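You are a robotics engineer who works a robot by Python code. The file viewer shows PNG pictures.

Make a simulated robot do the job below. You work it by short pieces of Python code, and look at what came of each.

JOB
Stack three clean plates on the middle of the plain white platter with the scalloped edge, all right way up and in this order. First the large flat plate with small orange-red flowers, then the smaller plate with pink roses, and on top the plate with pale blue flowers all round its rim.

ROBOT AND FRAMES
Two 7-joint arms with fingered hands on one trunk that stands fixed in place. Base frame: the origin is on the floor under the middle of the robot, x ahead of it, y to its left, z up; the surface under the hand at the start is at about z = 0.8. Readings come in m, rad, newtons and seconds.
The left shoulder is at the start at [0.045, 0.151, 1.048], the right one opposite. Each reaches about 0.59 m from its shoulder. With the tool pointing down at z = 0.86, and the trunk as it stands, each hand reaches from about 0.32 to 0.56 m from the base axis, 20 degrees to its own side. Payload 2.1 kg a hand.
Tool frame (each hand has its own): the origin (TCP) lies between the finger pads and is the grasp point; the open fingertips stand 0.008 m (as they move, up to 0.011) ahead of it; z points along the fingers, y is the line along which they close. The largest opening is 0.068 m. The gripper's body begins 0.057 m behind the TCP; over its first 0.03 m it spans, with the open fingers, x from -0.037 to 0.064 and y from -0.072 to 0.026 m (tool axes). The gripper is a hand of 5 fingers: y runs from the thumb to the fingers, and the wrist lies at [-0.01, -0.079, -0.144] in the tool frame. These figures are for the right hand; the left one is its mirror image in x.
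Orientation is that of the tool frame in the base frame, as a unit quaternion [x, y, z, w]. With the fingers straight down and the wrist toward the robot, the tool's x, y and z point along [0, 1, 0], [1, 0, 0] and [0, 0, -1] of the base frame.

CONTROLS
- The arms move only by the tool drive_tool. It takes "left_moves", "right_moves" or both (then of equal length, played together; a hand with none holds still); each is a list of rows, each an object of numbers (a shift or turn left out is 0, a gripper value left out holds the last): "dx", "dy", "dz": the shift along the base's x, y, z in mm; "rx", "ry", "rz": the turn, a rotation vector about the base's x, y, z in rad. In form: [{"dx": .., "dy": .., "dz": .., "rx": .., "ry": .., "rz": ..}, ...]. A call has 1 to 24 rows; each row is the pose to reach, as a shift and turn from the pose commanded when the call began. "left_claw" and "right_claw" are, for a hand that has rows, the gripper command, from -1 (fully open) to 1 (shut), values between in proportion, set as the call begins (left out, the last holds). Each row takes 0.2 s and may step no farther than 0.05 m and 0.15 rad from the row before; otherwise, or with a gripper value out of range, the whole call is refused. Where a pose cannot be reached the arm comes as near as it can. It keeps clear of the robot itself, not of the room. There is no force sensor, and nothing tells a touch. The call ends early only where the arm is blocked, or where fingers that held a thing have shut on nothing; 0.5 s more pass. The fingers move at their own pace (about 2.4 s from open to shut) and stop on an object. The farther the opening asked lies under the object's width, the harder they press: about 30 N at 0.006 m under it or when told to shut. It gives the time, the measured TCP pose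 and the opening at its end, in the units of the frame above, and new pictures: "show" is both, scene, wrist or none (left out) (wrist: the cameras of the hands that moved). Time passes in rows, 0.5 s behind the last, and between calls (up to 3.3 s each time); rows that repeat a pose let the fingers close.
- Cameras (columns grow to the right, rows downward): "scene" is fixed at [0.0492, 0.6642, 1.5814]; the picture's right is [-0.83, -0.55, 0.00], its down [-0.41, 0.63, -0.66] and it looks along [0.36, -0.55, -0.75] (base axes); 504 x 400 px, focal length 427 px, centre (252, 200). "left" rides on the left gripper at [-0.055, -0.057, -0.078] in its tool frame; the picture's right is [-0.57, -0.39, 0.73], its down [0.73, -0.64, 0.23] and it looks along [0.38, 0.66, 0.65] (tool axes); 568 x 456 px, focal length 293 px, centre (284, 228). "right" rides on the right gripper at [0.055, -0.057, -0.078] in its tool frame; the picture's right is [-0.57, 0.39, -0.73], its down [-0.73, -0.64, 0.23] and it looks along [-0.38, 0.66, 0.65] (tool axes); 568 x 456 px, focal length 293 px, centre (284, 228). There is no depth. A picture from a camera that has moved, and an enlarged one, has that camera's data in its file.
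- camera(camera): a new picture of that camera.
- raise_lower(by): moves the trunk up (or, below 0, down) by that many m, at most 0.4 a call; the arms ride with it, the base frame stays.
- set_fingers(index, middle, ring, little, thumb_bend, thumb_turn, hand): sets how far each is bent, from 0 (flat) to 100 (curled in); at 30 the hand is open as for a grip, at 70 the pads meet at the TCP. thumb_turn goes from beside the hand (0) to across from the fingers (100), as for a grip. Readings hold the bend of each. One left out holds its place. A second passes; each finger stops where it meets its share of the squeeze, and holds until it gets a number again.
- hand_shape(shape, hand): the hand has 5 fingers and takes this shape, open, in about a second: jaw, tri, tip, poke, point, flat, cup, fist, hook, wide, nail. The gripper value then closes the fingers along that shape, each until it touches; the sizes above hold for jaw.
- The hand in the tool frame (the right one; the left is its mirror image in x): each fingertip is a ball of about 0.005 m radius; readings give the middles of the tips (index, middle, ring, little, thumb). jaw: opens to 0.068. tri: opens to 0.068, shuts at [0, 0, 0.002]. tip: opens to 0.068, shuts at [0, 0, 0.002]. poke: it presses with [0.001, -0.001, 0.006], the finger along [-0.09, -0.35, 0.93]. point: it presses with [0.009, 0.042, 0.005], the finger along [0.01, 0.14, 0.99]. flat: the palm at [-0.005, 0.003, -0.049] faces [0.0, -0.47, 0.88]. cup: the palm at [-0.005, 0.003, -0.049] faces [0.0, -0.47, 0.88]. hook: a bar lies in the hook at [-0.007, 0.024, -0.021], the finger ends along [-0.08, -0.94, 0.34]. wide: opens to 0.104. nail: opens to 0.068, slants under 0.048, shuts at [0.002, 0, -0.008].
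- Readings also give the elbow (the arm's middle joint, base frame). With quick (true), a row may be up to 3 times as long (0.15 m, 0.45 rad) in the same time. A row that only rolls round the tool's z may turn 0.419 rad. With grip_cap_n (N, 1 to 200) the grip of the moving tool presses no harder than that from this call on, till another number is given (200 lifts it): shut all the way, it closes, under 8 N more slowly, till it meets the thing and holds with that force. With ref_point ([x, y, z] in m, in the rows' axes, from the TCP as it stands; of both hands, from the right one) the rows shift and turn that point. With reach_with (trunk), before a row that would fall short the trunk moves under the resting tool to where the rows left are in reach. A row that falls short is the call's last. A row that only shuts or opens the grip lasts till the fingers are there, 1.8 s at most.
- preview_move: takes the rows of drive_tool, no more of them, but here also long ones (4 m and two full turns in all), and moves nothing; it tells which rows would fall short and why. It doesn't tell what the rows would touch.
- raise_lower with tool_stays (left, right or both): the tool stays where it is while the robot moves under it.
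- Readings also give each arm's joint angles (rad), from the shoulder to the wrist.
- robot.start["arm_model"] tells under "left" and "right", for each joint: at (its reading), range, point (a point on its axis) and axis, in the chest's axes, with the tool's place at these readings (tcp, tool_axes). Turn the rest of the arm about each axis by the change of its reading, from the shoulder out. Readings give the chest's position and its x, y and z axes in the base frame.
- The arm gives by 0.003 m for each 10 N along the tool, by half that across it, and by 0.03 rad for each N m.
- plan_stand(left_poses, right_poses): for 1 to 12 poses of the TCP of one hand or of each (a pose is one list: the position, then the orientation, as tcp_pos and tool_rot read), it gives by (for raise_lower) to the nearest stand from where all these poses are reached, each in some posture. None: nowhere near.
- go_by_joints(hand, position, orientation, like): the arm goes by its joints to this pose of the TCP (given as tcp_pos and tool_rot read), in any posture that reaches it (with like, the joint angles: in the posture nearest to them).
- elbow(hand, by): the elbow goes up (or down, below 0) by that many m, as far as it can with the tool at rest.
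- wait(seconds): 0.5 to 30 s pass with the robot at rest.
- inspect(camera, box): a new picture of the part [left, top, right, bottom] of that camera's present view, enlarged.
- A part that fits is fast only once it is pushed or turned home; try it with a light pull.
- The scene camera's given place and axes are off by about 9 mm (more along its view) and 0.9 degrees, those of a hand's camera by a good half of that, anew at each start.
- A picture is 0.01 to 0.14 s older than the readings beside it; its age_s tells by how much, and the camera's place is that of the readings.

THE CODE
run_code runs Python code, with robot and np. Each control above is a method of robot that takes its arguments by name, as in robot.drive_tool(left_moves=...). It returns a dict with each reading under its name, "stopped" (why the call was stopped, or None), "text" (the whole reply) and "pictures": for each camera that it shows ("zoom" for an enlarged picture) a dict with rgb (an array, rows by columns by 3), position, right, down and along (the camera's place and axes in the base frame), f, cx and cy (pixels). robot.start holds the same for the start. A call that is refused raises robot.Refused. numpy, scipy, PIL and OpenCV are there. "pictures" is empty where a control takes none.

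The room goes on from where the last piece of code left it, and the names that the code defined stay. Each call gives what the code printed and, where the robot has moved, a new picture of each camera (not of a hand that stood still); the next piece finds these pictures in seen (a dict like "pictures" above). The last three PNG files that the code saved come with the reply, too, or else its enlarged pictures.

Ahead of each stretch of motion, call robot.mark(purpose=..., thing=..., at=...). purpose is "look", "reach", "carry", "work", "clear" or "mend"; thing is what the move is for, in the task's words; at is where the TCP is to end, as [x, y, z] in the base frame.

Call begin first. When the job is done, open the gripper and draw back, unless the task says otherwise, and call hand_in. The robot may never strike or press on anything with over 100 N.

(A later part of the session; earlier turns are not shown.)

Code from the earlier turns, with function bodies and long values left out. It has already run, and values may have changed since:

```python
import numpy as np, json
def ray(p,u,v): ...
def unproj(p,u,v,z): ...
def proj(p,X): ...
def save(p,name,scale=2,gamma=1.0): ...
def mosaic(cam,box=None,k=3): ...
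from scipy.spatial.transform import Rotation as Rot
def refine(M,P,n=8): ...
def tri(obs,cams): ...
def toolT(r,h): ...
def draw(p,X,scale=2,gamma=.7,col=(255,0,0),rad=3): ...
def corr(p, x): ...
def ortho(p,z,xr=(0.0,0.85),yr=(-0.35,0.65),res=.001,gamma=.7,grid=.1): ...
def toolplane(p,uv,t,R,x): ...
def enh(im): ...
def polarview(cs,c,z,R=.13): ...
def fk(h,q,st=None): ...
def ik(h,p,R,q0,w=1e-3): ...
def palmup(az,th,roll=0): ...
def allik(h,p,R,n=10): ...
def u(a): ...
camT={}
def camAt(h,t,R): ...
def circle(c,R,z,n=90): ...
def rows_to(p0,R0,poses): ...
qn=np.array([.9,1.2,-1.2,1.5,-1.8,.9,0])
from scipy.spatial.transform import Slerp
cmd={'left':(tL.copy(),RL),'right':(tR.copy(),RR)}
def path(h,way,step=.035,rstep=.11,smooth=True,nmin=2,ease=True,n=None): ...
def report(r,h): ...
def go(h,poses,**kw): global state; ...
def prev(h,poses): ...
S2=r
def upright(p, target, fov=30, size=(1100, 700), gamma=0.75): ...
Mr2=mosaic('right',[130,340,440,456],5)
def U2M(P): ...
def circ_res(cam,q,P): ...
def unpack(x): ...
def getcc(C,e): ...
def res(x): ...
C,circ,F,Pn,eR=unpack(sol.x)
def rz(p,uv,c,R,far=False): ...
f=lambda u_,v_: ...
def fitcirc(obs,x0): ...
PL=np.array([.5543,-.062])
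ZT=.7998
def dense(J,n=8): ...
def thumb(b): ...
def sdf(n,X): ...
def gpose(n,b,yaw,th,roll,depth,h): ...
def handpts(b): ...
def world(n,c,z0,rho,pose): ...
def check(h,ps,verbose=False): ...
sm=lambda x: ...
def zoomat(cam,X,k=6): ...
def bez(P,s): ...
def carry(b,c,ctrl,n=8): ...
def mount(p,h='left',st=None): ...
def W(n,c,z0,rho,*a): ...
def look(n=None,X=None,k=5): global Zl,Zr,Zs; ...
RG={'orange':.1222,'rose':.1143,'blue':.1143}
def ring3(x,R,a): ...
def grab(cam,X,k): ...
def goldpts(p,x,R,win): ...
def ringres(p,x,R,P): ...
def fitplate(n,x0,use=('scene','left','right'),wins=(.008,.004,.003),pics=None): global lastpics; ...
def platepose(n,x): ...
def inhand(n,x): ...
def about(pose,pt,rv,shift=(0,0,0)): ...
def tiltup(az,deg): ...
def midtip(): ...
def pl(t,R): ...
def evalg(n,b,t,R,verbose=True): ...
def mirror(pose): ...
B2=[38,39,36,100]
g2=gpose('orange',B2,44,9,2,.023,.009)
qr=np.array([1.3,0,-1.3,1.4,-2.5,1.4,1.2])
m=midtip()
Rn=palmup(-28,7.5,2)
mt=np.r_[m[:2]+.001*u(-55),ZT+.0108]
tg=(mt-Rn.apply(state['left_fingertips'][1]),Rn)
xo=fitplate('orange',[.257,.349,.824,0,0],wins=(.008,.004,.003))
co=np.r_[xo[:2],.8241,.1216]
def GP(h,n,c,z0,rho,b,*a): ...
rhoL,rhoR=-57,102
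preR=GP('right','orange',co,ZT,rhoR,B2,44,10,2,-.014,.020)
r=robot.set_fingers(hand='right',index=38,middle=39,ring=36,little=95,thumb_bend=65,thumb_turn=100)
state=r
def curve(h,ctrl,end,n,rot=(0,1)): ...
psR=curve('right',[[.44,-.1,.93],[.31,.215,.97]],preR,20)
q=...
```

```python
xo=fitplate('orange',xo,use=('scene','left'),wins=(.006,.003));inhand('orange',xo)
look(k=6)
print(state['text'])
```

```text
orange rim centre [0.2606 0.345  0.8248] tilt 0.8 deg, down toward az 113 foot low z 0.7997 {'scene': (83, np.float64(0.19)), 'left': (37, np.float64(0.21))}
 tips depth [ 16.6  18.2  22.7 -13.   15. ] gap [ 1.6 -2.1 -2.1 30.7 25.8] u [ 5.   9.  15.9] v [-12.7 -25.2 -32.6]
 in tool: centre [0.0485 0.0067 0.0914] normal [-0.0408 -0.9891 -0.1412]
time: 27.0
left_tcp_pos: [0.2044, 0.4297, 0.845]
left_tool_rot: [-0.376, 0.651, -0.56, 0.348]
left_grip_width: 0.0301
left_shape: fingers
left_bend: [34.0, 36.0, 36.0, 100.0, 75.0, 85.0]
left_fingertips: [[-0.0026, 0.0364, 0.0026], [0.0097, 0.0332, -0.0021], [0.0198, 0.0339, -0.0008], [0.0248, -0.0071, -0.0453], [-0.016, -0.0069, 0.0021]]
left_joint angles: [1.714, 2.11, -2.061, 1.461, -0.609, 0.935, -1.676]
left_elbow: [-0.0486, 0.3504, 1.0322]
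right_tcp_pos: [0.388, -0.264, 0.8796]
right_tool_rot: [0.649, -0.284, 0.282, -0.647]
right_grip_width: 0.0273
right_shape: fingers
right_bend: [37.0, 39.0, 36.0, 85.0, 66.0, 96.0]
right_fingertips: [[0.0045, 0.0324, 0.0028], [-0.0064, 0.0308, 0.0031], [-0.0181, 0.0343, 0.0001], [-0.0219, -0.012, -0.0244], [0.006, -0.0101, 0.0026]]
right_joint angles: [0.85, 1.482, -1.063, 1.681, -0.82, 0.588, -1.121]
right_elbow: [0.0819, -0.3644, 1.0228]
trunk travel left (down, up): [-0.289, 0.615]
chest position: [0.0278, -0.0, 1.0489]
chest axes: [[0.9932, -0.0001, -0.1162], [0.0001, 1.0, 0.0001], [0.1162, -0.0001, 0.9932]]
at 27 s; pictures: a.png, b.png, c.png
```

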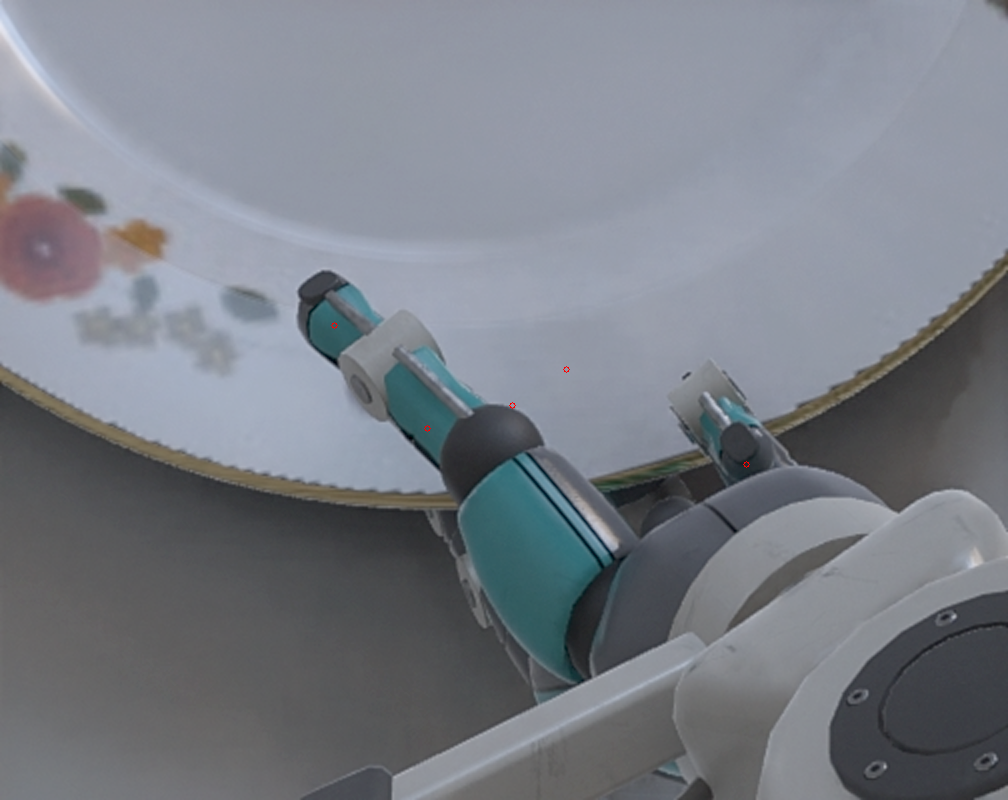

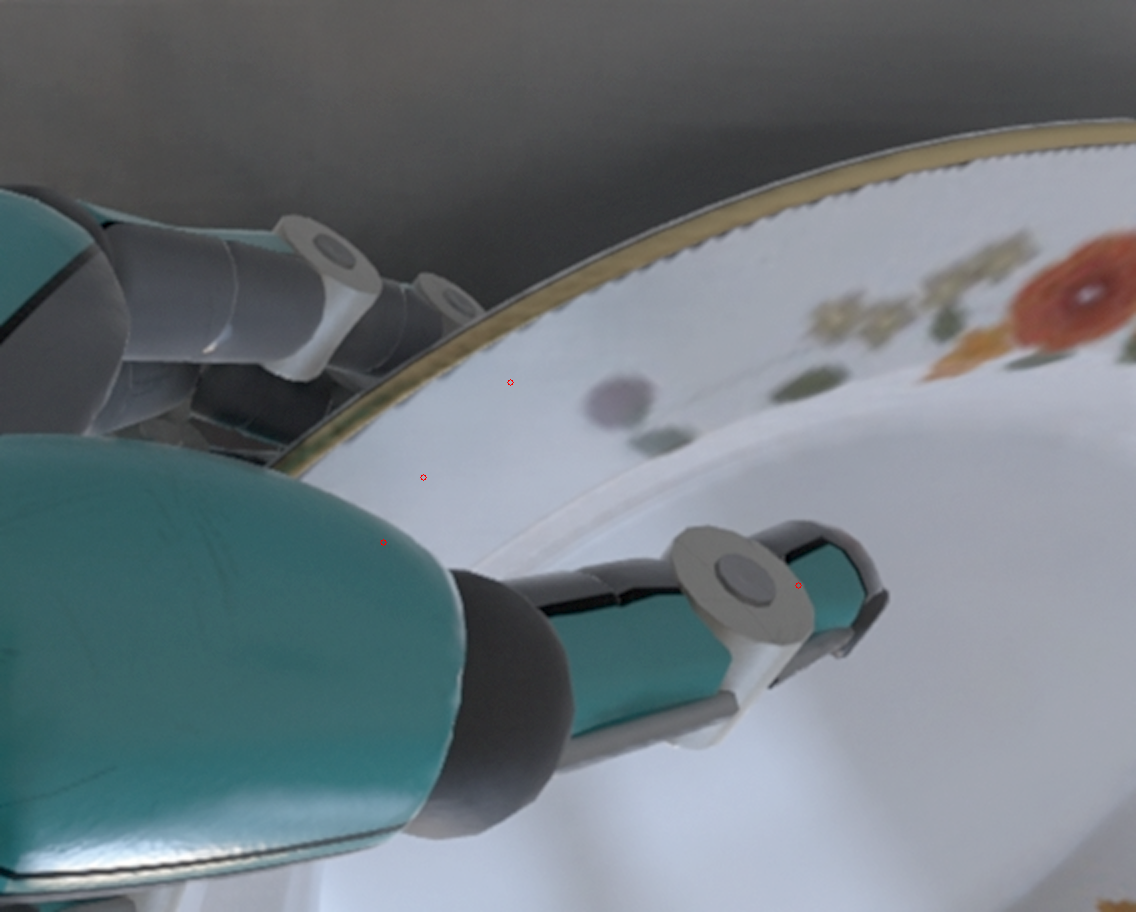

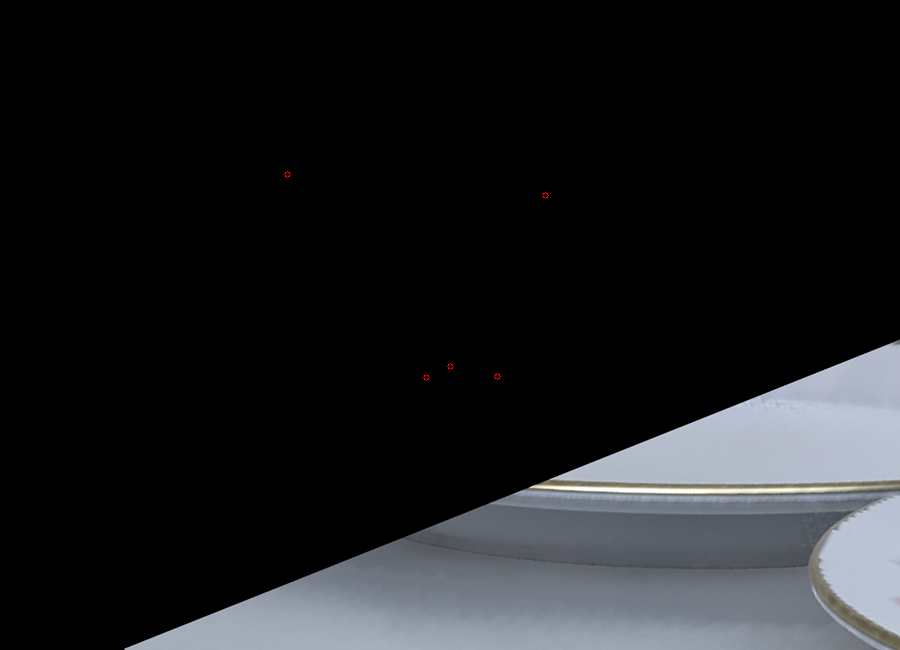

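```python
def go2(psL,psR,**kw):
    global state
    r=robot.drive_tool(left_moves=rows_to(*cmd['left'],psL),right_moves=rows_to(*cmd['right'],psR),**kw)
    state=r
    for h,ps in(('left',psL),('right',psR)):
        cmd[h]=(np.array(ps[-1][0]),ps[-1][1]);report(r,h)
    if r['stopped']:
        print(r['text'])
        for h in cmd: cmd[h]=toolT(r,h)
    return r
def prev2(psL,psR):
    t=robot.preview_move(left_moves=rows_to(*cmd['left'],psL),right_moves=rows_to(*cmd['right'],psR))['text']
    print('\n'.join(l for l in t.split('\n') if 'fingertips' not in l));return t.startswith('every row')
co=np.r_[xo[:2],.8241,.1216]
l1=GP('left','orange',co,ZT,rhoL,B2,44,9,2,.009,.0125)
psL=curve('left',[cmd['left'][0]-np.r_[.008*u(-50),0]],l1,20,rot=(.15,1))
print(cmd['left'][0],l1[0])
if prev2(psL,psR):
    robot.mark(purpose='reach',thing='large flat plate with small orange-red flowers',at=preR[0].tolist())
    r=go2(psL,psR)
```

```text
[0.2045 0.4292 0.8438] [0.2027 0.4448 0.8442]
every row is in reach
t 32.0 stopped None tcp [0.2033 0.4442 0.843 ] err mm [ 0.6 -0.6 -1.2] rot err [-0.005  0.004 -0.006]
 q [1.637, 2.189, -2.023, 1.614, -0.677, 0.689, -1.429] elbow [-0.0654, 0.3415, 1.041] chest [0.0286, 0.0024, 1.0504]
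 bend [34.0, 39.0, 36.0, 100.0, 76.0, 81.0] w 0.0288 tips [[-2.6, 36.4, 2.6], [8.0, 30.9, 2.5], [18.9, 34.0, 0.6], [24.8, -7.1, -45.3], [-19.8, -4.2, 0.7]]
t 32.0 stopped None tcp [0.2942 0.2084 0.8502] err mm [-0.2 -4.4 -1.4] rot err [ 0.001  0.004 -0.006]
 q [1.229, -0.129, -1.62, 1.674, -2.606, 1.134, 0.895] elbow [0.2336, -0.0982, 0.9528] chest [0.0286, 0.0024, 1.0504]
 bend [37.0, 39.0, 36.0, 95.0, 65.0, 100.0] w 0.0268 tips [[4.5, 32.4, 2.8], [-6.4, 30.8, 3.1], [-18.1, 34.3, 0.1], [-21.8, -9.3, -39.5], [-0.2, -10.0, 2.8]]
at 32 s; pictures: scene, right, left
```

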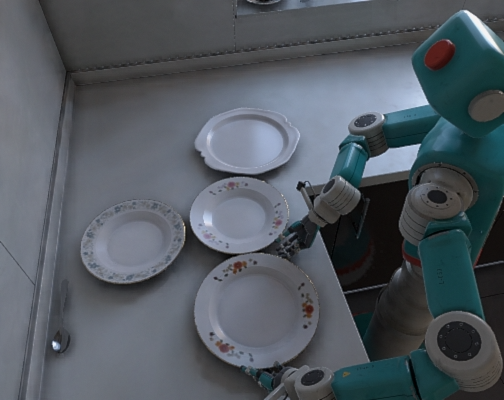

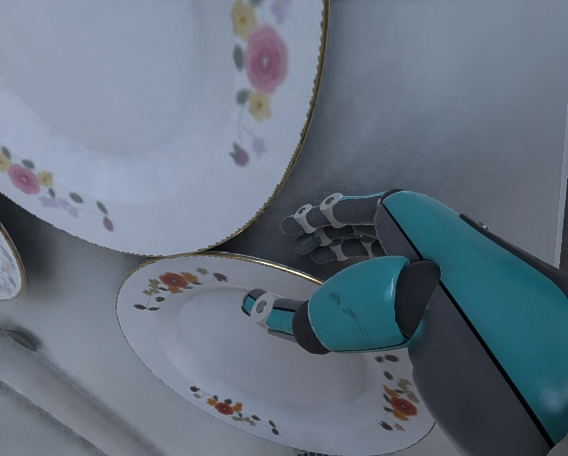

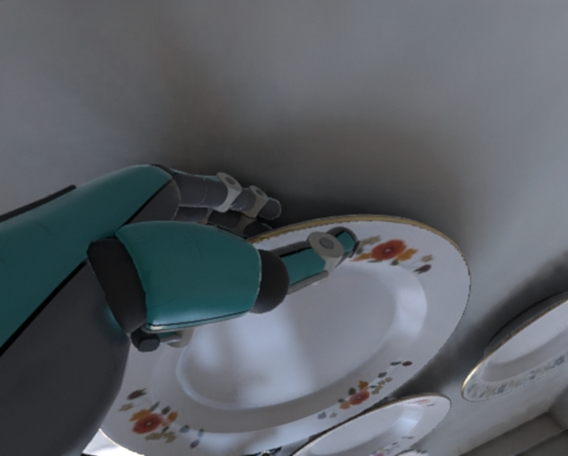

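```python
robot.mark(purpose='mend',thing='large flat plate with small orange-red flowers',at=l1[0].tolist())
r=robot.set_fingers(hand='left',index=38,middle=39,ring=36,little=95,thumb_bend=65,thumb_turn=100)
state=r;report(r,'left');report(r,'right')
def grab(cam,X,k):
    base=robot.camera(camera=cam)['pictures'][cam];H,W_=base['rgb'].shape[:2]
    fix=(lambda z:corr(z,C['s'])) if cam=='scene' else (lambda z:mount(z,cam))
    b=fix(base);X=X[(X-b['position'])@b['along']>.02]
    if len(X)<5: return None
    uv=proj(b,X)
    l,t=np.clip(uv.min(0)-12,0,[W_,H]).astype(int);r_,bt=np.clip(uv.max(0)+12,0,[W_,H]).astype(int)
    if r_-l<20 or bt-t<20: return None
    if cam!='scene': k=2 if r_-l>250 else 4
    return fix(mosaic(cam,[int(l),int(t),int(r_),int(bt)],k))
# right mount from the refined fit
p=corr(Mr2,C['r']+np.r_[0,0,0,eR/2]);t,R=toolT(S2,'right')
camT['right']={'position':R.inv().apply(p['position']-t),**{k:R.inv().apply(p[k]) for k in('right','down','along')}}
xo=fitplate('orange',np.r_[xo[:2],.824,0,0],wins=(.006,.003))
for c_ in('scene','left','right'): fitplate('orange',xo,use=(c_,),wins=(.004,.003),pics=lastpics)
xo=fitplate('orange',xo,wins=(.003,),pics=lastpics)
```

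```text
t 32.9 stopped None tcp [0.2032 0.4442 0.8429] err mm [ 0.5 -0.6 -1.3] rot err [-0.007  0.001 -0.005]
 q [1.637, 2.189, -2.023, 1.614, -0.675, 0.689, -1.429] elbow [-0.0654, 0.3415, 1.041] chest [0.0286, 0.0025, 1.0504]
 bend [38.0, 39.0, 36.0, 96.0, 65.0, 100.0] w 0.0265 tips [[-4.4, 31.8, 3.2], [8.0, 30.9, 2.5], [18.9, 34.0, 0.6], [25.0, -8.2, -39.4], [0.6, -10.5, 1.7]]
t 32.9 stopped None tcp [0.2941 0.2086 0.8503] err mm [-0.3 -4.2 -1.3] rot err [ 0.001  0.004 -0.006]
 q [1.229, -0.129, -1.62, 1.672, -2.606, 1.134, 0.895] elbow [0.2359, -0.0987, 0.9542] chest [0.0286, 0.0025, 1.0504]
 bend [37.0, 39.0, 36.0, 95.0, 65.0, 100.0] w 0.0268 tips [[4.5, 32.4, 2.8], [-6.4, 30.8, 3.1], [-18.1, 34.3, 0.1], [-21.8, -9.3, -39.5], [-0.2, -10.0, 2.8]]
orange rim centre [0.2606 0.3435 0.8243] tilt 0.5 deg, down toward az 165 foot low z 0.7996 {'scene': (83, np.float64(0.21)), 'left': (32, np.float64(0.68)), 'right': (24, np.float64(0.43))}
orange rim centre [0.2603 0.3444 0.8255] tilt 0.5 deg, down toward az 132 foot low z 0.8007 {'scene': (84, np.float64(0.11))}
orange rim centre [0.2617 0.3418 0.8238] tilt 0.9 deg, down toward az 111 foot low z 0.7985 {'left': (32, np.float64(0.08))}
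orange rim centre [0.2603 0.3438 0.8246] tilt 0.3 deg, down toward az -64 foot low z 0.8001 {'right': (25, np.float64(0.04))}
orange rim centre [0.2605 0.3435 0.8244] tilt 0.5 deg, down toward az 172 foot low z 0.7997 {'scene': (83, np.float64(0.21)), 'left': (30, np.float64(0.59)), 'right': (24, np.float64(0.44))}
at 33 s; pictures: scene, a.png, b.png, c.png
```

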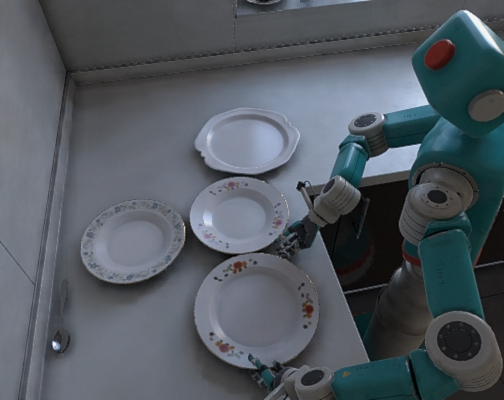

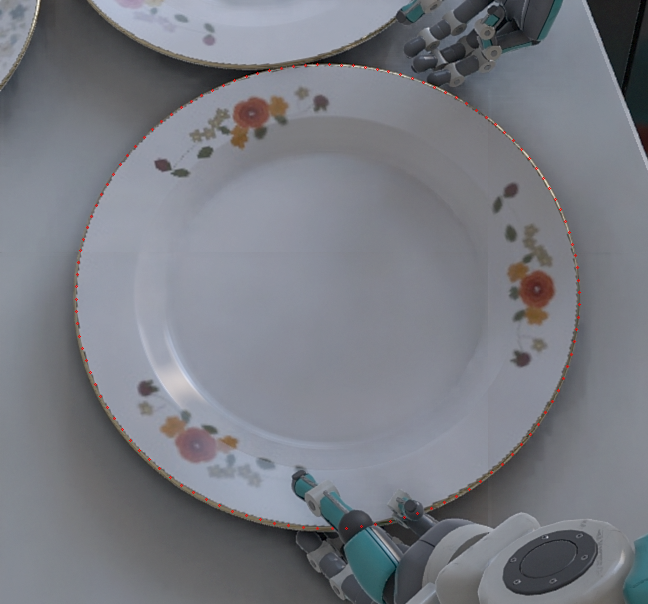

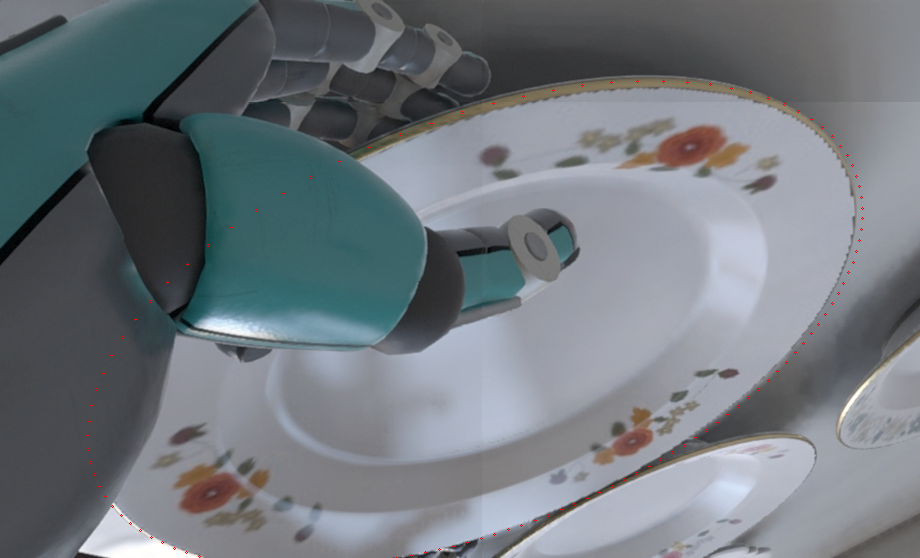

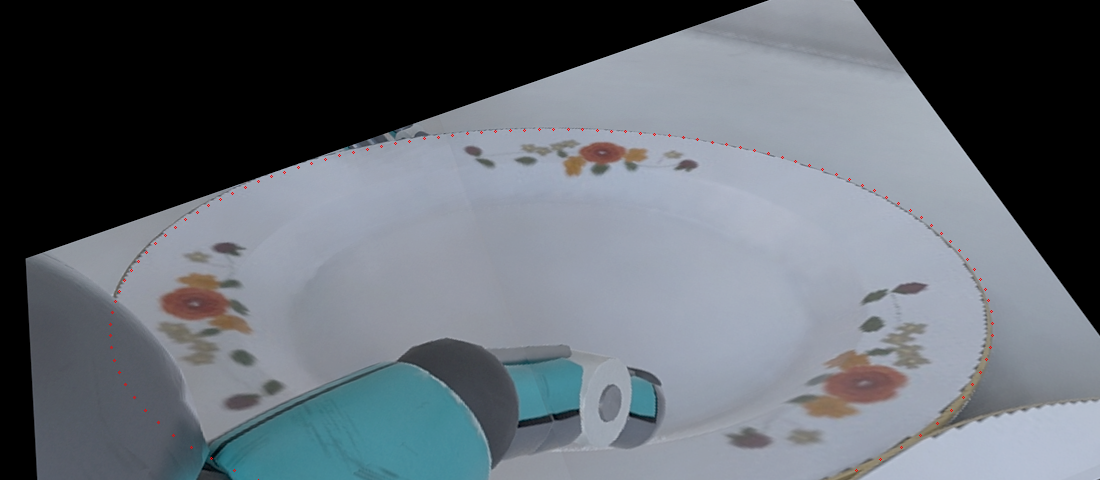

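```python
cmd['right']=(cmd['right'][0]+[-.0008,-.004,-.001],cmd['right'][1])
cmd['left']=(cmd['left'][0]+[.0004,.0002,0],cmd['left'][1])
co=np.array([.2605,.3437,.8241,.1216])
def insert(h,n,c,rho,b,dep,hh,start=None,nrows=10,yaw=44,th=9,roll=2):
    way=[] if start is None else [GP(h,n,c,ZT,rho,b,yaw,th+1,roll,start,hh+.0025)]
    way+=[GP(h,n,c,ZT,rho,b,yaw,th+.5,roll,dep-.009,hh+.0008),GP(h,n,c,ZT,rho,b,yaw,th,roll,dep,hh)]
    return path(h,way,n=nrows)
iL=insert('left','orange',co,rhoL,B2,.0235,.009);iR=insert('right','orange',co,rhoR,B2,.0235,.009,start=-.005)
def rigid(poses0,c0,traj):
    # traj: list of (centre, Rotation) of the plate's move, relative to c0
    return [[(np.array(c)+Q.apply(p_-c0),Q*R_) for c,Q in traj] for p_,R_ in poses0]
def ptraj(P,yaw,n,rot=(0,1),Qend=None):
    k=np.arange(n)+.5;v=np.minimum(1,np.minimum(k,n-k)/(n*.25)+.08);ss=np.cumsum(v)/v.sum()
    X=np.array([bez(P,s) for s in np.linspace(0,1,200)]);L=np.r_[0,np.cumsum(np.linalg.norm(np.diff(X,axis=0),axis=1))];L/=L[-1]
    rv=(Rot.from_euler('z',yaw,degrees=True)*(Qend or Rot.identity())).as_rotvec()
    return [(np.array([np.interp(s,L,X[:,i]) for i in range(3)]),Rot.from_rotvec(rv*np.clip((s-rot[0])/(rot[1]-rot[0]),0,1))) for s in ss]
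c0=co[:3]
tr=[(c0+[0,0,.05],Rot.identity())]+ptraj([c0+[0,0,.05],[.46,.27,.89],np.r_[PL,.874]],-24,12)+[(np.r_[PL,.835],Rot.from_euler('z',-24,degrees=True))]
cL,cR=rigid([iL[-1],iR[-1]],c0,tr)
for h,cs in(('left',cL),('right',cR)):
    q=np.array(state[h+'_joint angles'])
    for P_ in cs:
        q,e=ik(h,*P_,q);print(h,q.round(2),round(e,4),fk(h,q)[2][3].round(2))
ok=prev2([iL[-1]]+cL,[iR[-1]]+cR)
if ok:
    robot.mark(purpose='reach',thing='large flat plate with small orange-red flowers',at=iR[-1][0].tolist())
    r=go2(iL,iR)
def inhand(n,x,hs=('left','right')):
    tp,Rp=platepose(n,x)
    for h in hs:
        t,R=toolT(state,h);T=Rp.inv().apply(t+R.apply(state[h+'_fingertips'])-tp)
        e=-T[4,:2]/np.linalg.norm(T[4,:2]);v=np.array([-e[1],e[0]])*(1 if h=='left' else -1)
        print(h,'depth',((RG[n]-np.hypot(T[:,0],T[:,1]))*1000).round(1),'gap',((sdf(n,T)-.005)*1000).round(1),'u',(((T[:3,:2]-T[4,:2])@e+.0027)*1000).round(1),'v',(((T[:3,:2]-T[4,:2])@v)*1000).round(1))
xo=fitplate('orange',np.r_[co[:3],0,0],wins=(.006,.003));inhand('orange',xo)
```

```text
left [ 1.46  2.25 -1.77  1.77 -0.73  0.7  -1.24] 0.0 [-0.07  0.34  1.07]
left [ 1.44  2.21 -1.74  1.78 -0.74  0.68 -1.2 ] 0.0 [-0.06  0.34  1.07]
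left [ 1.38  2.11 -1.68  1.8  -0.79  0.62 -1.09] 0.0 [-0.04  0.35  1.07]
left [ 1.29  1.96 -1.55  1.81 -0.92  0.56 -0.88] 0.0 [-0.01  0.36  1.07]
left [ 1.25  1.79 -1.43  1.82 -1.16  0.56 -0.59] 0.0 [0.02 0.37 1.06]
left [ 1.28  1.61 -1.38  1.8  -1.41  0.61 -0.33] 0.0 [0.06 0.37 1.05]
left [ 1.33  1.41 -1.37  1.76 -1.59  0.67 -0.14] 0.0 [0.1  0.36 1.03]
left [ 1.37  1.21 -1.38  1.69 -1.72  0.72 -0.01] 0.0 [0.14 0.35 1.02]
left [ 1.41  1.   -1.39  1.58 -1.8   0.75  0.06] 0.0 [0.18 0.32 1.01]
left [ 1.44  0.79 -1.41  1.43 -1.83  0.77  0.08] 0.0 [0.21 0.29 1.01]
left [ 1.46  0.58 -1.42  1.24 -1.83  0.77  0.05] 0.0 [0.24 0.25 1.01]
left [ 1.47  0.43 -1.41  1.08 -1.8   0.77 -0.01] 0.0 [0.25 0.22 1.01]
left [ 1.47  0.36 -1.41  0.99 -1.79  0.77 -0.04] 0.0 [0.25 0.21 1.01]
left [ 1.38  0.32 -1.42  0.9  -1.78  0.67 -0.12] 0.0 [0.25 0.2  0.99]
right [ 1.31 -0.32 -1.53  1.52 -2.52  1.19  0.86] 0.0 [ 0.23 -0.06  0.98]
right [ 1.32 -0.3  -1.52  1.51 -2.5   1.18  0.84] 0.0 [ 0.23 -0.06  0.98]
right [ 1.34 -0.24 -1.49  1.49 -2.46  1.14  0.78] 0.0 [ 0.24 -0.08  0.98]
right [ 1.36 -0.13 -1.45  1.48 -2.4   1.1   0.7 ] 0.0 [ 0.25 -0.1   0.98]
right [ 1.38 -0.   -1.42  1.47 -2.34  1.05  0.62] 0.0 [ 0.25 -0.13  0.99]
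right [ 1.39  0.13 -1.39  1.47 -2.27  1.01  0.52] 0.0 [ 0.26 -0.15  0.99]
right [ 1.39  0.26 -1.36  1.46 -2.19  0.96  0.42] 0.0 [ 0.25 -0.18  0.99]
right [ 1.39  0.38 -1.33  1.43 -2.11  0.92  0.31] 0.0 [ 0.25 -0.21  0.99]
right [ 1.38  0.49 -1.3   1.39 -2.01  0.89  0.17] 0.0 [ 0.24 -0.23  0.99]
right [ 1.37  0.58 -1.26  1.31 -1.9   0.86  0.01] 0.0 [ 0.23 -0.25  0.99]
right [ 1.35  0.63 -1.21  1.2  -1.79  0.85 -0.17] 0.0 [ 0.23 -0.26  1.  ]
right [ 1.35  0.66 -1.18  1.11 -1.72  0.86 -0.29] 0.0 [ 0.22 -0.27  1.  ]
right [ 1.35  0.66 -1.17  1.06 -1.69  0.86 -0.35] 0.0 [ 0.22 -0.27  1.  ]
right [ 1.26  0.62 -1.16  0.97 -1.67  0.77 -0.44] 0.0 [ 0.22 -0.26  0.98]
every row is in reach
t 35.5 stopped None tcp [0.2101 0.4334 0.8423] err mm [-0.4  2.   1.6] rot err [-0.001  0.001  0.002]
 q [1.607, 2.189, -2.033, 1.7, -0.695, 0.599, -1.389] elbow [-0.065, 0.3413, 1.0433] chest [0.0282, 0.0021, 1.0504]
 bend [38.0, 39.0, 36.0, 96.0, 65.0, 100.0] w 0.0265 tips [[-4.4, 31.8, 3.2], [8.0, 30.9, 2.5], [18.5, 33.7, -0.1], [25.0, -8.2, -39.4], [0.6, -10.5, 1.7]]
t 35.5 stopped None tcp [0.2858 0.246  0.8414] err mm [-1.3 -0.3  0.7] rot err [-0.007 -0.001  0.003]
 q [1.189, -0.304, -1.644, 1.447, -2.641, 1.075, 0.876] elbow [0.2175, -0.0614, 0.9505] chest [0.0282, 0.0021, 1.0504]
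 bend [37.0, 39.0, 37.0, 95.0, 65.0, 100.0] w 0.0268 tips [[4.5, 32.4, 2.8], [-6.4, 30.8, 3.1], [-18.5, 33.2, -0.9], [-21.8, -9.3, -39.5], [-0.2, -10.0, 2.8]]
orange rim centre [0.2608 0.3442 0.8247] tilt 0.0 deg, down toward az 40 foot low z 0.8006 {'scene': (78, np.float64(0.35)), 'left': (24, np.float64(0.51)), 'right': (24, np.float64(0.78))}
left depth [14.3 22.9 27.4  3.9 22.5] gap [ 1.7 -1.3 -0.4 25.3 26.8] u [-5.5  3.4  9.1] v [  0.4  -8.3 -17.4]
right depth [15.  23.1 27.4  3.  24.3] gap [ 2.9 -0.5 -0.1 25.5 25.7] u [-6.6  1.9  7.8] v [ -0.8  -7.8 -19.1]
at 36 s; pictures: scene, right, left, a.png, b.png, c.png
```

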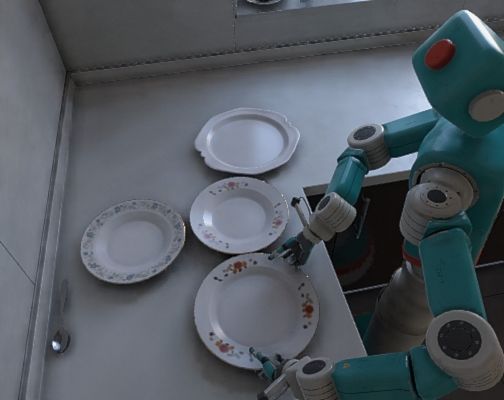

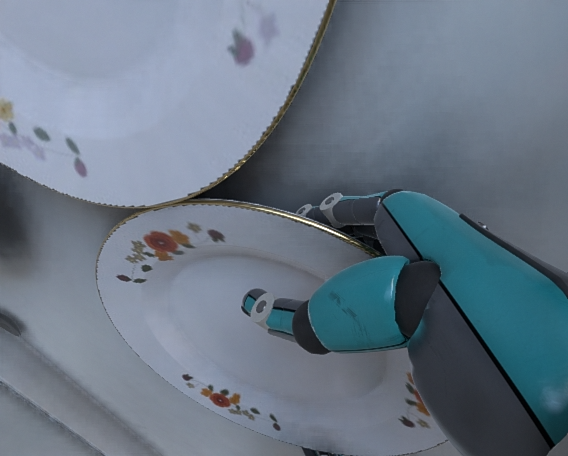

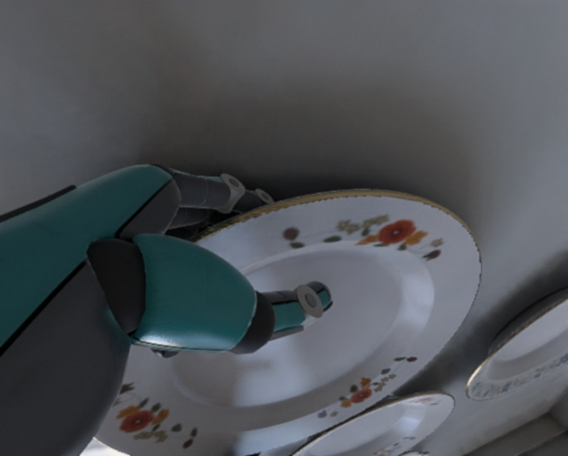

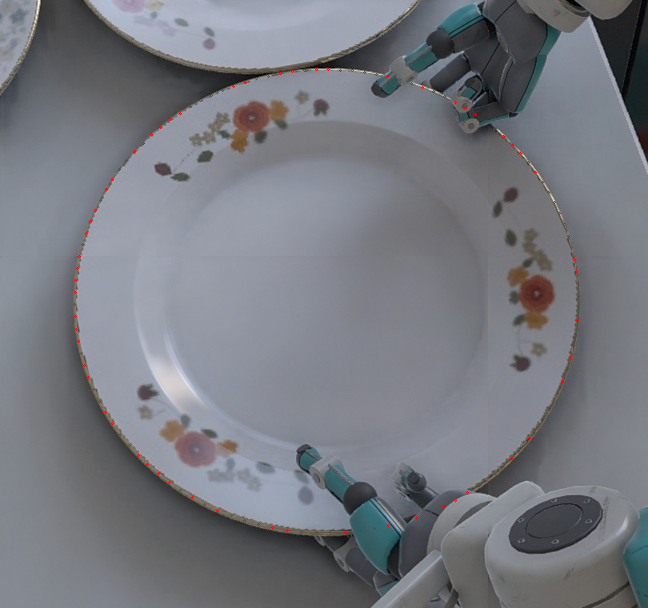

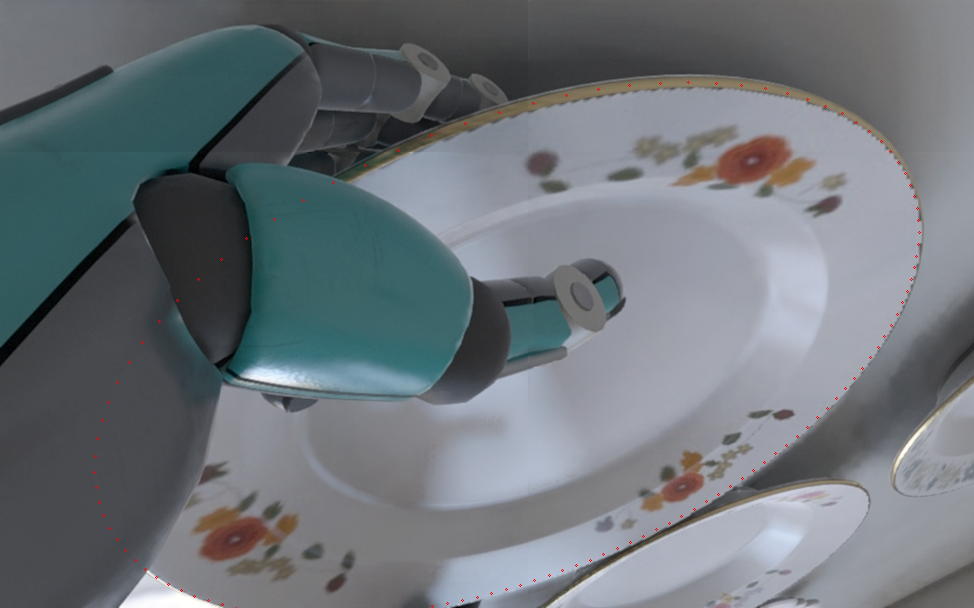

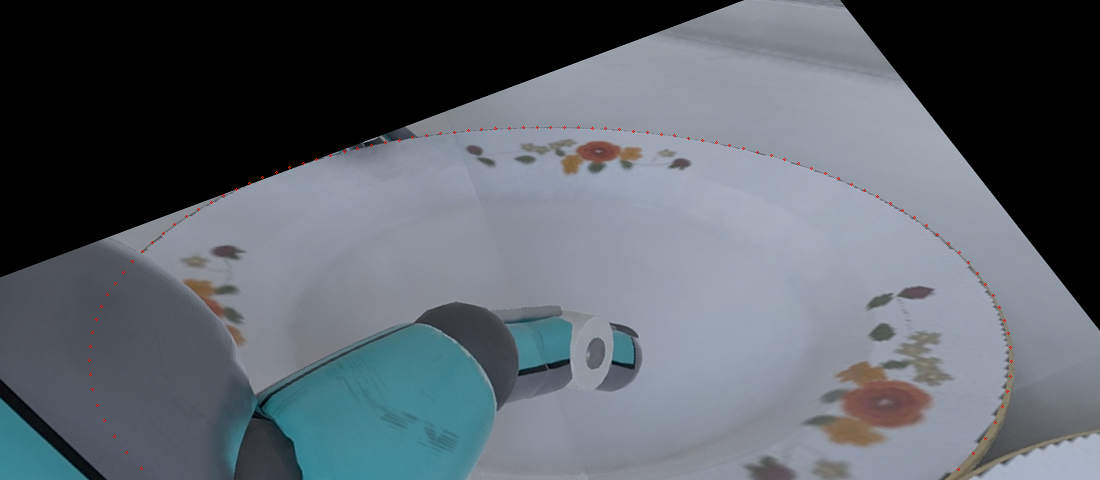

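```python
r=robot.set_fingers(hand='right',index=43,thumb_bend=90)
state=r;report(r,'right')
r=robot.set_fingers(hand='left',index=43,thumb_bend=90)
state=r;report(r,'left');report(r,'right')
xo=fitplate('orange',xo,wins=(.006,.003));inhand('orange',xo)
```

```text
t 36.9 stopped None tcp [0.2861 0.2457 0.8415] err mm [-1.  -0.6  0.8] rot err [-0.001  0.005 -0.002]
 q [1.185, -0.302, -1.642, 1.449, -2.644, 1.072, 0.883] elbow [0.2221, -0.064, 0.9492] chest [0.0282, 0.0019, 1.0505]
 bend [44.0, 40.0, 34.0, 95.0, 92.0, 80.0] w 0.0045 tips [[4.1, 26.9, 2.2], [-8.0, 30.2, 1.5], [-19.9, 35.2, 0.5], [-21.8, -9.3, -39.5], [5.6, 16.3, -14.1]]
t 38.2 stopped None tcp [0.2117 0.4313 0.8411] err mm [ 1.2 -0.1  0.4] rot err [-0.002  0.002  0.001]
 q [1.602, 2.183, -2.028, 1.698, -0.696, 0.599, -1.382] elbow [-0.0594, 0.342, 1.0465] chest [0.0281, 0.0021, 1.0487]
 bend [42.0, 41.0, 36.0, 95.0, 95.0, 80.0] w 0.007 tips [[-4.6, 27.6, 3.1], [6.1, 30.0, -0.2], [16.0, 35.3, -2.0], [25.0, -8.2, -39.4], [-6.0, 15.1, -15.1]]
t 38.2 stopped None tcp [0.2862 0.2464 0.8407] err mm [-0.9  0.1  0. ] rot err [-0.002  0.006 -0.007]
 q [1.185, -0.305, -1.644, 1.443, -2.644, 1.073, 0.885] elbow [0.2199, -0.0605, 0.9495] chest [0.0281, 0.0021, 1.0487]
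 bend [43.0, 41.0, 35.0, 95.0, 93.0, 32.0] w 0.018 tips [[4.3, 27.4, 2.4], [-7.2, 29.9, 2.1], [-18.3, 34.9, 1.5], [-24.9, -9.2, -39.6], [27.2, 16.6, -18.8]]
orange rim centre [0.2619 0.3444 0.8241] tilt 0.6 deg, down toward az 110 foot low z 0.7992 {'scene': (75, np.float64(0.23)), 'left': (31, np.float64(0.39)), 'right': (18, np.float64(0.55))}
left depth [16.8 21.8 26.   5.9  5.1] gap [-3.5 -2.7  1.  26.1  1.1] u [14.9 19.4 24.1] v [10.2 -0.1 -9. ]
right depth [ 16.2  23.8  29.7   4.3 -13.5] gap [-1.2 -0.7  1.1 24.7  9. ] u [32.4 40.4 47.6] v [ -1.   -9.2 -17.6]
at 38 s; pictures: scene, right, left, a.png, b.png, c.png
```

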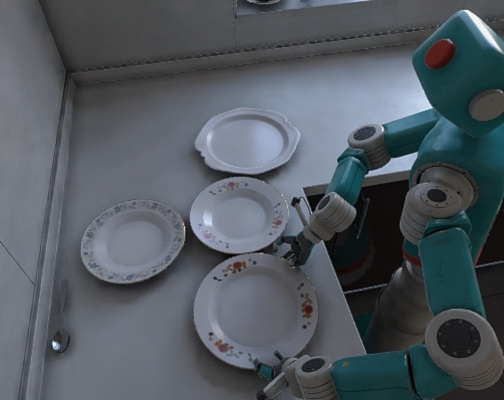

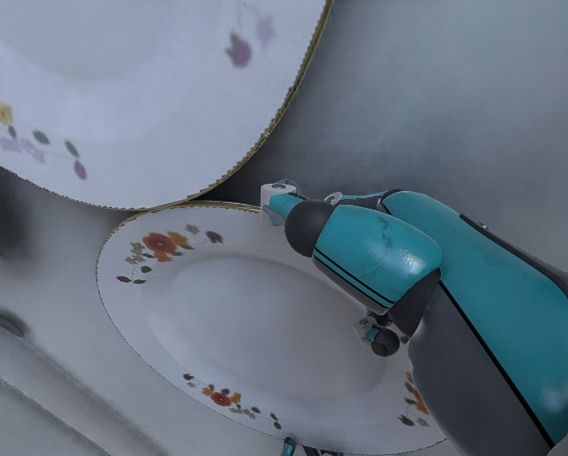

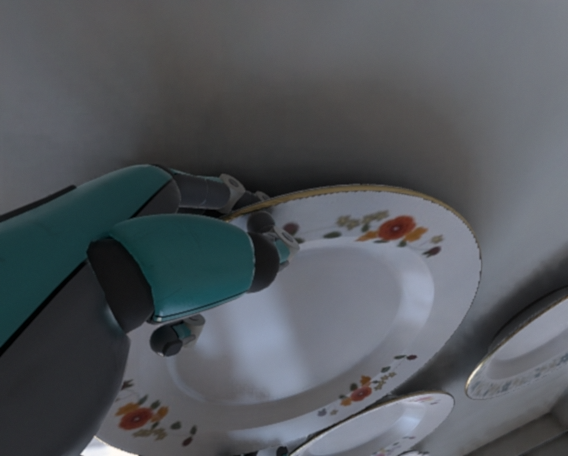

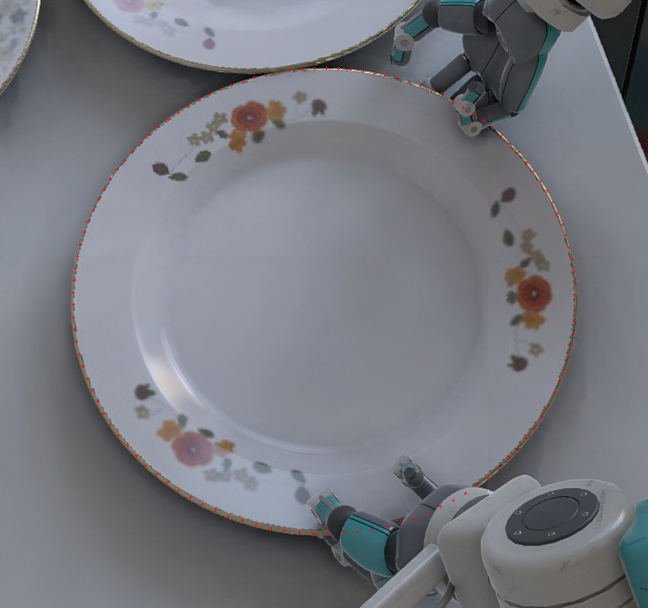

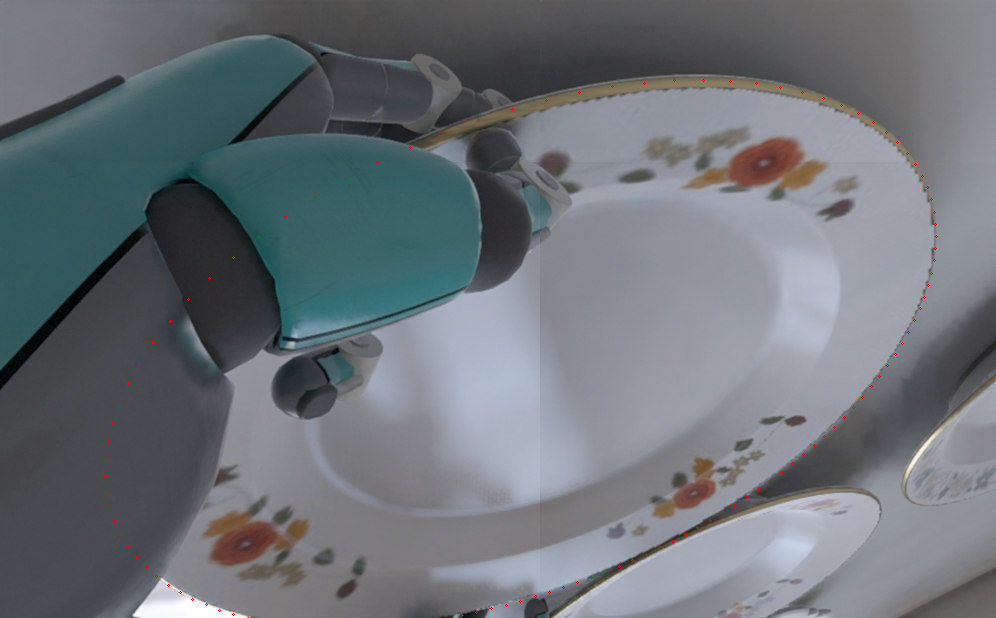

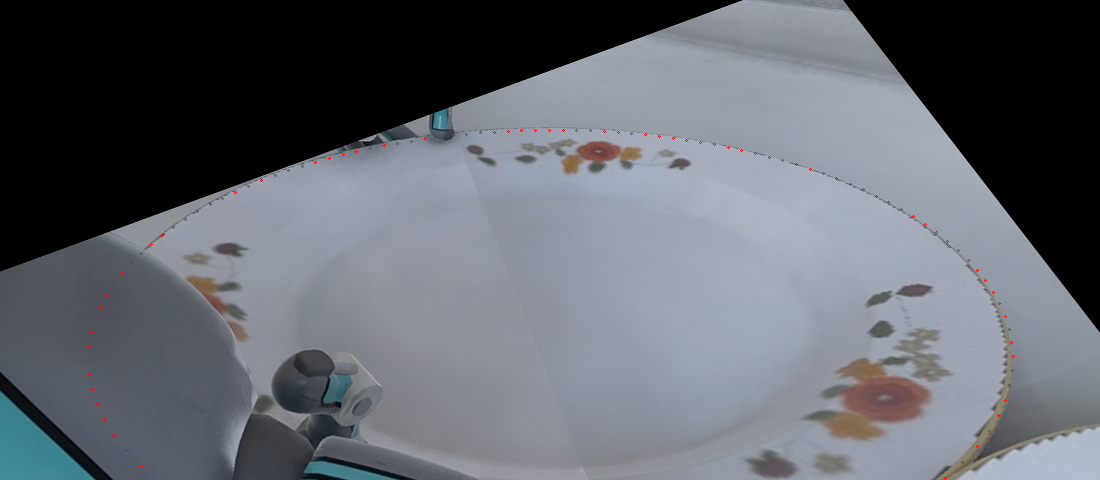

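```python
robot.mark(purpose='mend',thing='large flat plate with small orange-red flowers',at=cmd['right'][0].tolist())
r=robot.set_fingers(hand='right',thumb_bend=81,thumb_turn=100)
state=r;report(r,'left');report(r,'right')
r=robot.set_fingers(hand='left',thumb_bend=68,thumb_turn=100)
state=r;report(r,'left');report(r,'right')
xo=fitplate('orange',xo,wins=(.006,.003));inhand('orange',xo)
```

```text
t 39.6 stopped None tcp [0.2105 0.4306 0.8417] err mm [ 0.  -0.8  1. ] rot err [-0.003  0.001  0.004]
 q [1.606, 2.185, -2.032, 1.698, -0.695, 0.599, -1.384] elbow [-0.0618, 0.3418, 1.0467] chest [0.0279, 0.002, 1.05]
 bend [42.0, 39.0, 36.0, 95.0, 100.0, 60.0] w 0.0084 tips [[-4.6, 27.6, 3.1], [6.6, 31.1, 3.0], [15.8, 33.4, -1.3], [25.0, -8.2, -39.4], [-13.9, 14.8, -12.8]]
t 39.6 stopped None tcp [0.286  0.2465 0.8407] err mm [-1.1  0.2  0. ] rot err [ 0.002  0.004 -0.005]
 q [1.185, -0.305, -1.642, 1.445, -2.644, 1.073, 0.885] elbow [0.2199, -0.0605, 0.9495] chest [0.0279, 0.002, 1.05]
 bend [45.0, 39.0, 38.0, 95.0, 95.0, 43.0] w 0.0169 tips [[3.5, 24.9, 3.4], [-7.4, 31.6, 3.1], [-19.1, 31.5, 3.3], [-24.9, -9.2, -39.6], [27.9, 8.4, -8.1]]
t 40.9 stopped None tcp [0.2096 0.4322 0.8407] err mm [-0.9  0.8  0. ] rot err [-0.004  0.005  0.001]
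 q [1.606, 2.185, -2.032, 1.696, -0.695, 0.6, -1.386] elbow [-0.0609, 0.3423, 1.0424] chest [0.0273, 0.0033, 1.0498]
 bend [43.0, 38.0, 39.0, 96.0, 68.0, 82.0] w 0.0301 tips [[-4.6, 27.6, 3.1], [8.4, 32.0, 4.3], [16.1, 31.4, 2.0], [25.1, -9.5, -39.2], [-18.0, -15.7, 1.5]]
t 40.9 stopped None tcp [0.2852 0.2468 0.8413] err mm [-1.9  0.5  0.6] rot err [ 0.001  0.002 -0.004]
 q [1.185, -0.307, -1.644, 1.442, -2.646, 1.072, 0.885] elbow [0.2199, -0.0605, 0.9495] chest [0.0273, 0.0033, 1.0498]
 bend [43.0, 38.0, 36.0, 95.0, 94.0, 65.0] w 0.0097 tips [[4.1, 28.0, 1.9], [-8.8, 31.0, 3.4], [-20.1, 32.8, 0.2], [-24.9, -9.2, -39.6], [14.8, 7.1, -4.8]]
orange rim centre [0.2631 0.3454 0.8243] tilt 0.3 deg, down toward az 57 foot low z 0.7999 {'scene': (74, np.float64(0.43)), 'left': (29, np.float64(0.72)), 'right': (23, np.float64(0.51))}
left depth [15.4 24.7 27.9  3.5  9.7] gap [-1.6  0.5 -1.5 25.5 27.9] u [ 9.  19.5 24.4] v [-11.4 -18.8 -25.2]
right depth [15.9 25.4 29.5  3.3  6.2] gap [-1.6 -0.8 -1.4 25.2  6.1] u [12.4 22.6 28.6] v [ -4.2 -12.  -22.1]
at 41 s; pictures: scene, right, left, a.png, b.png, c.png
```

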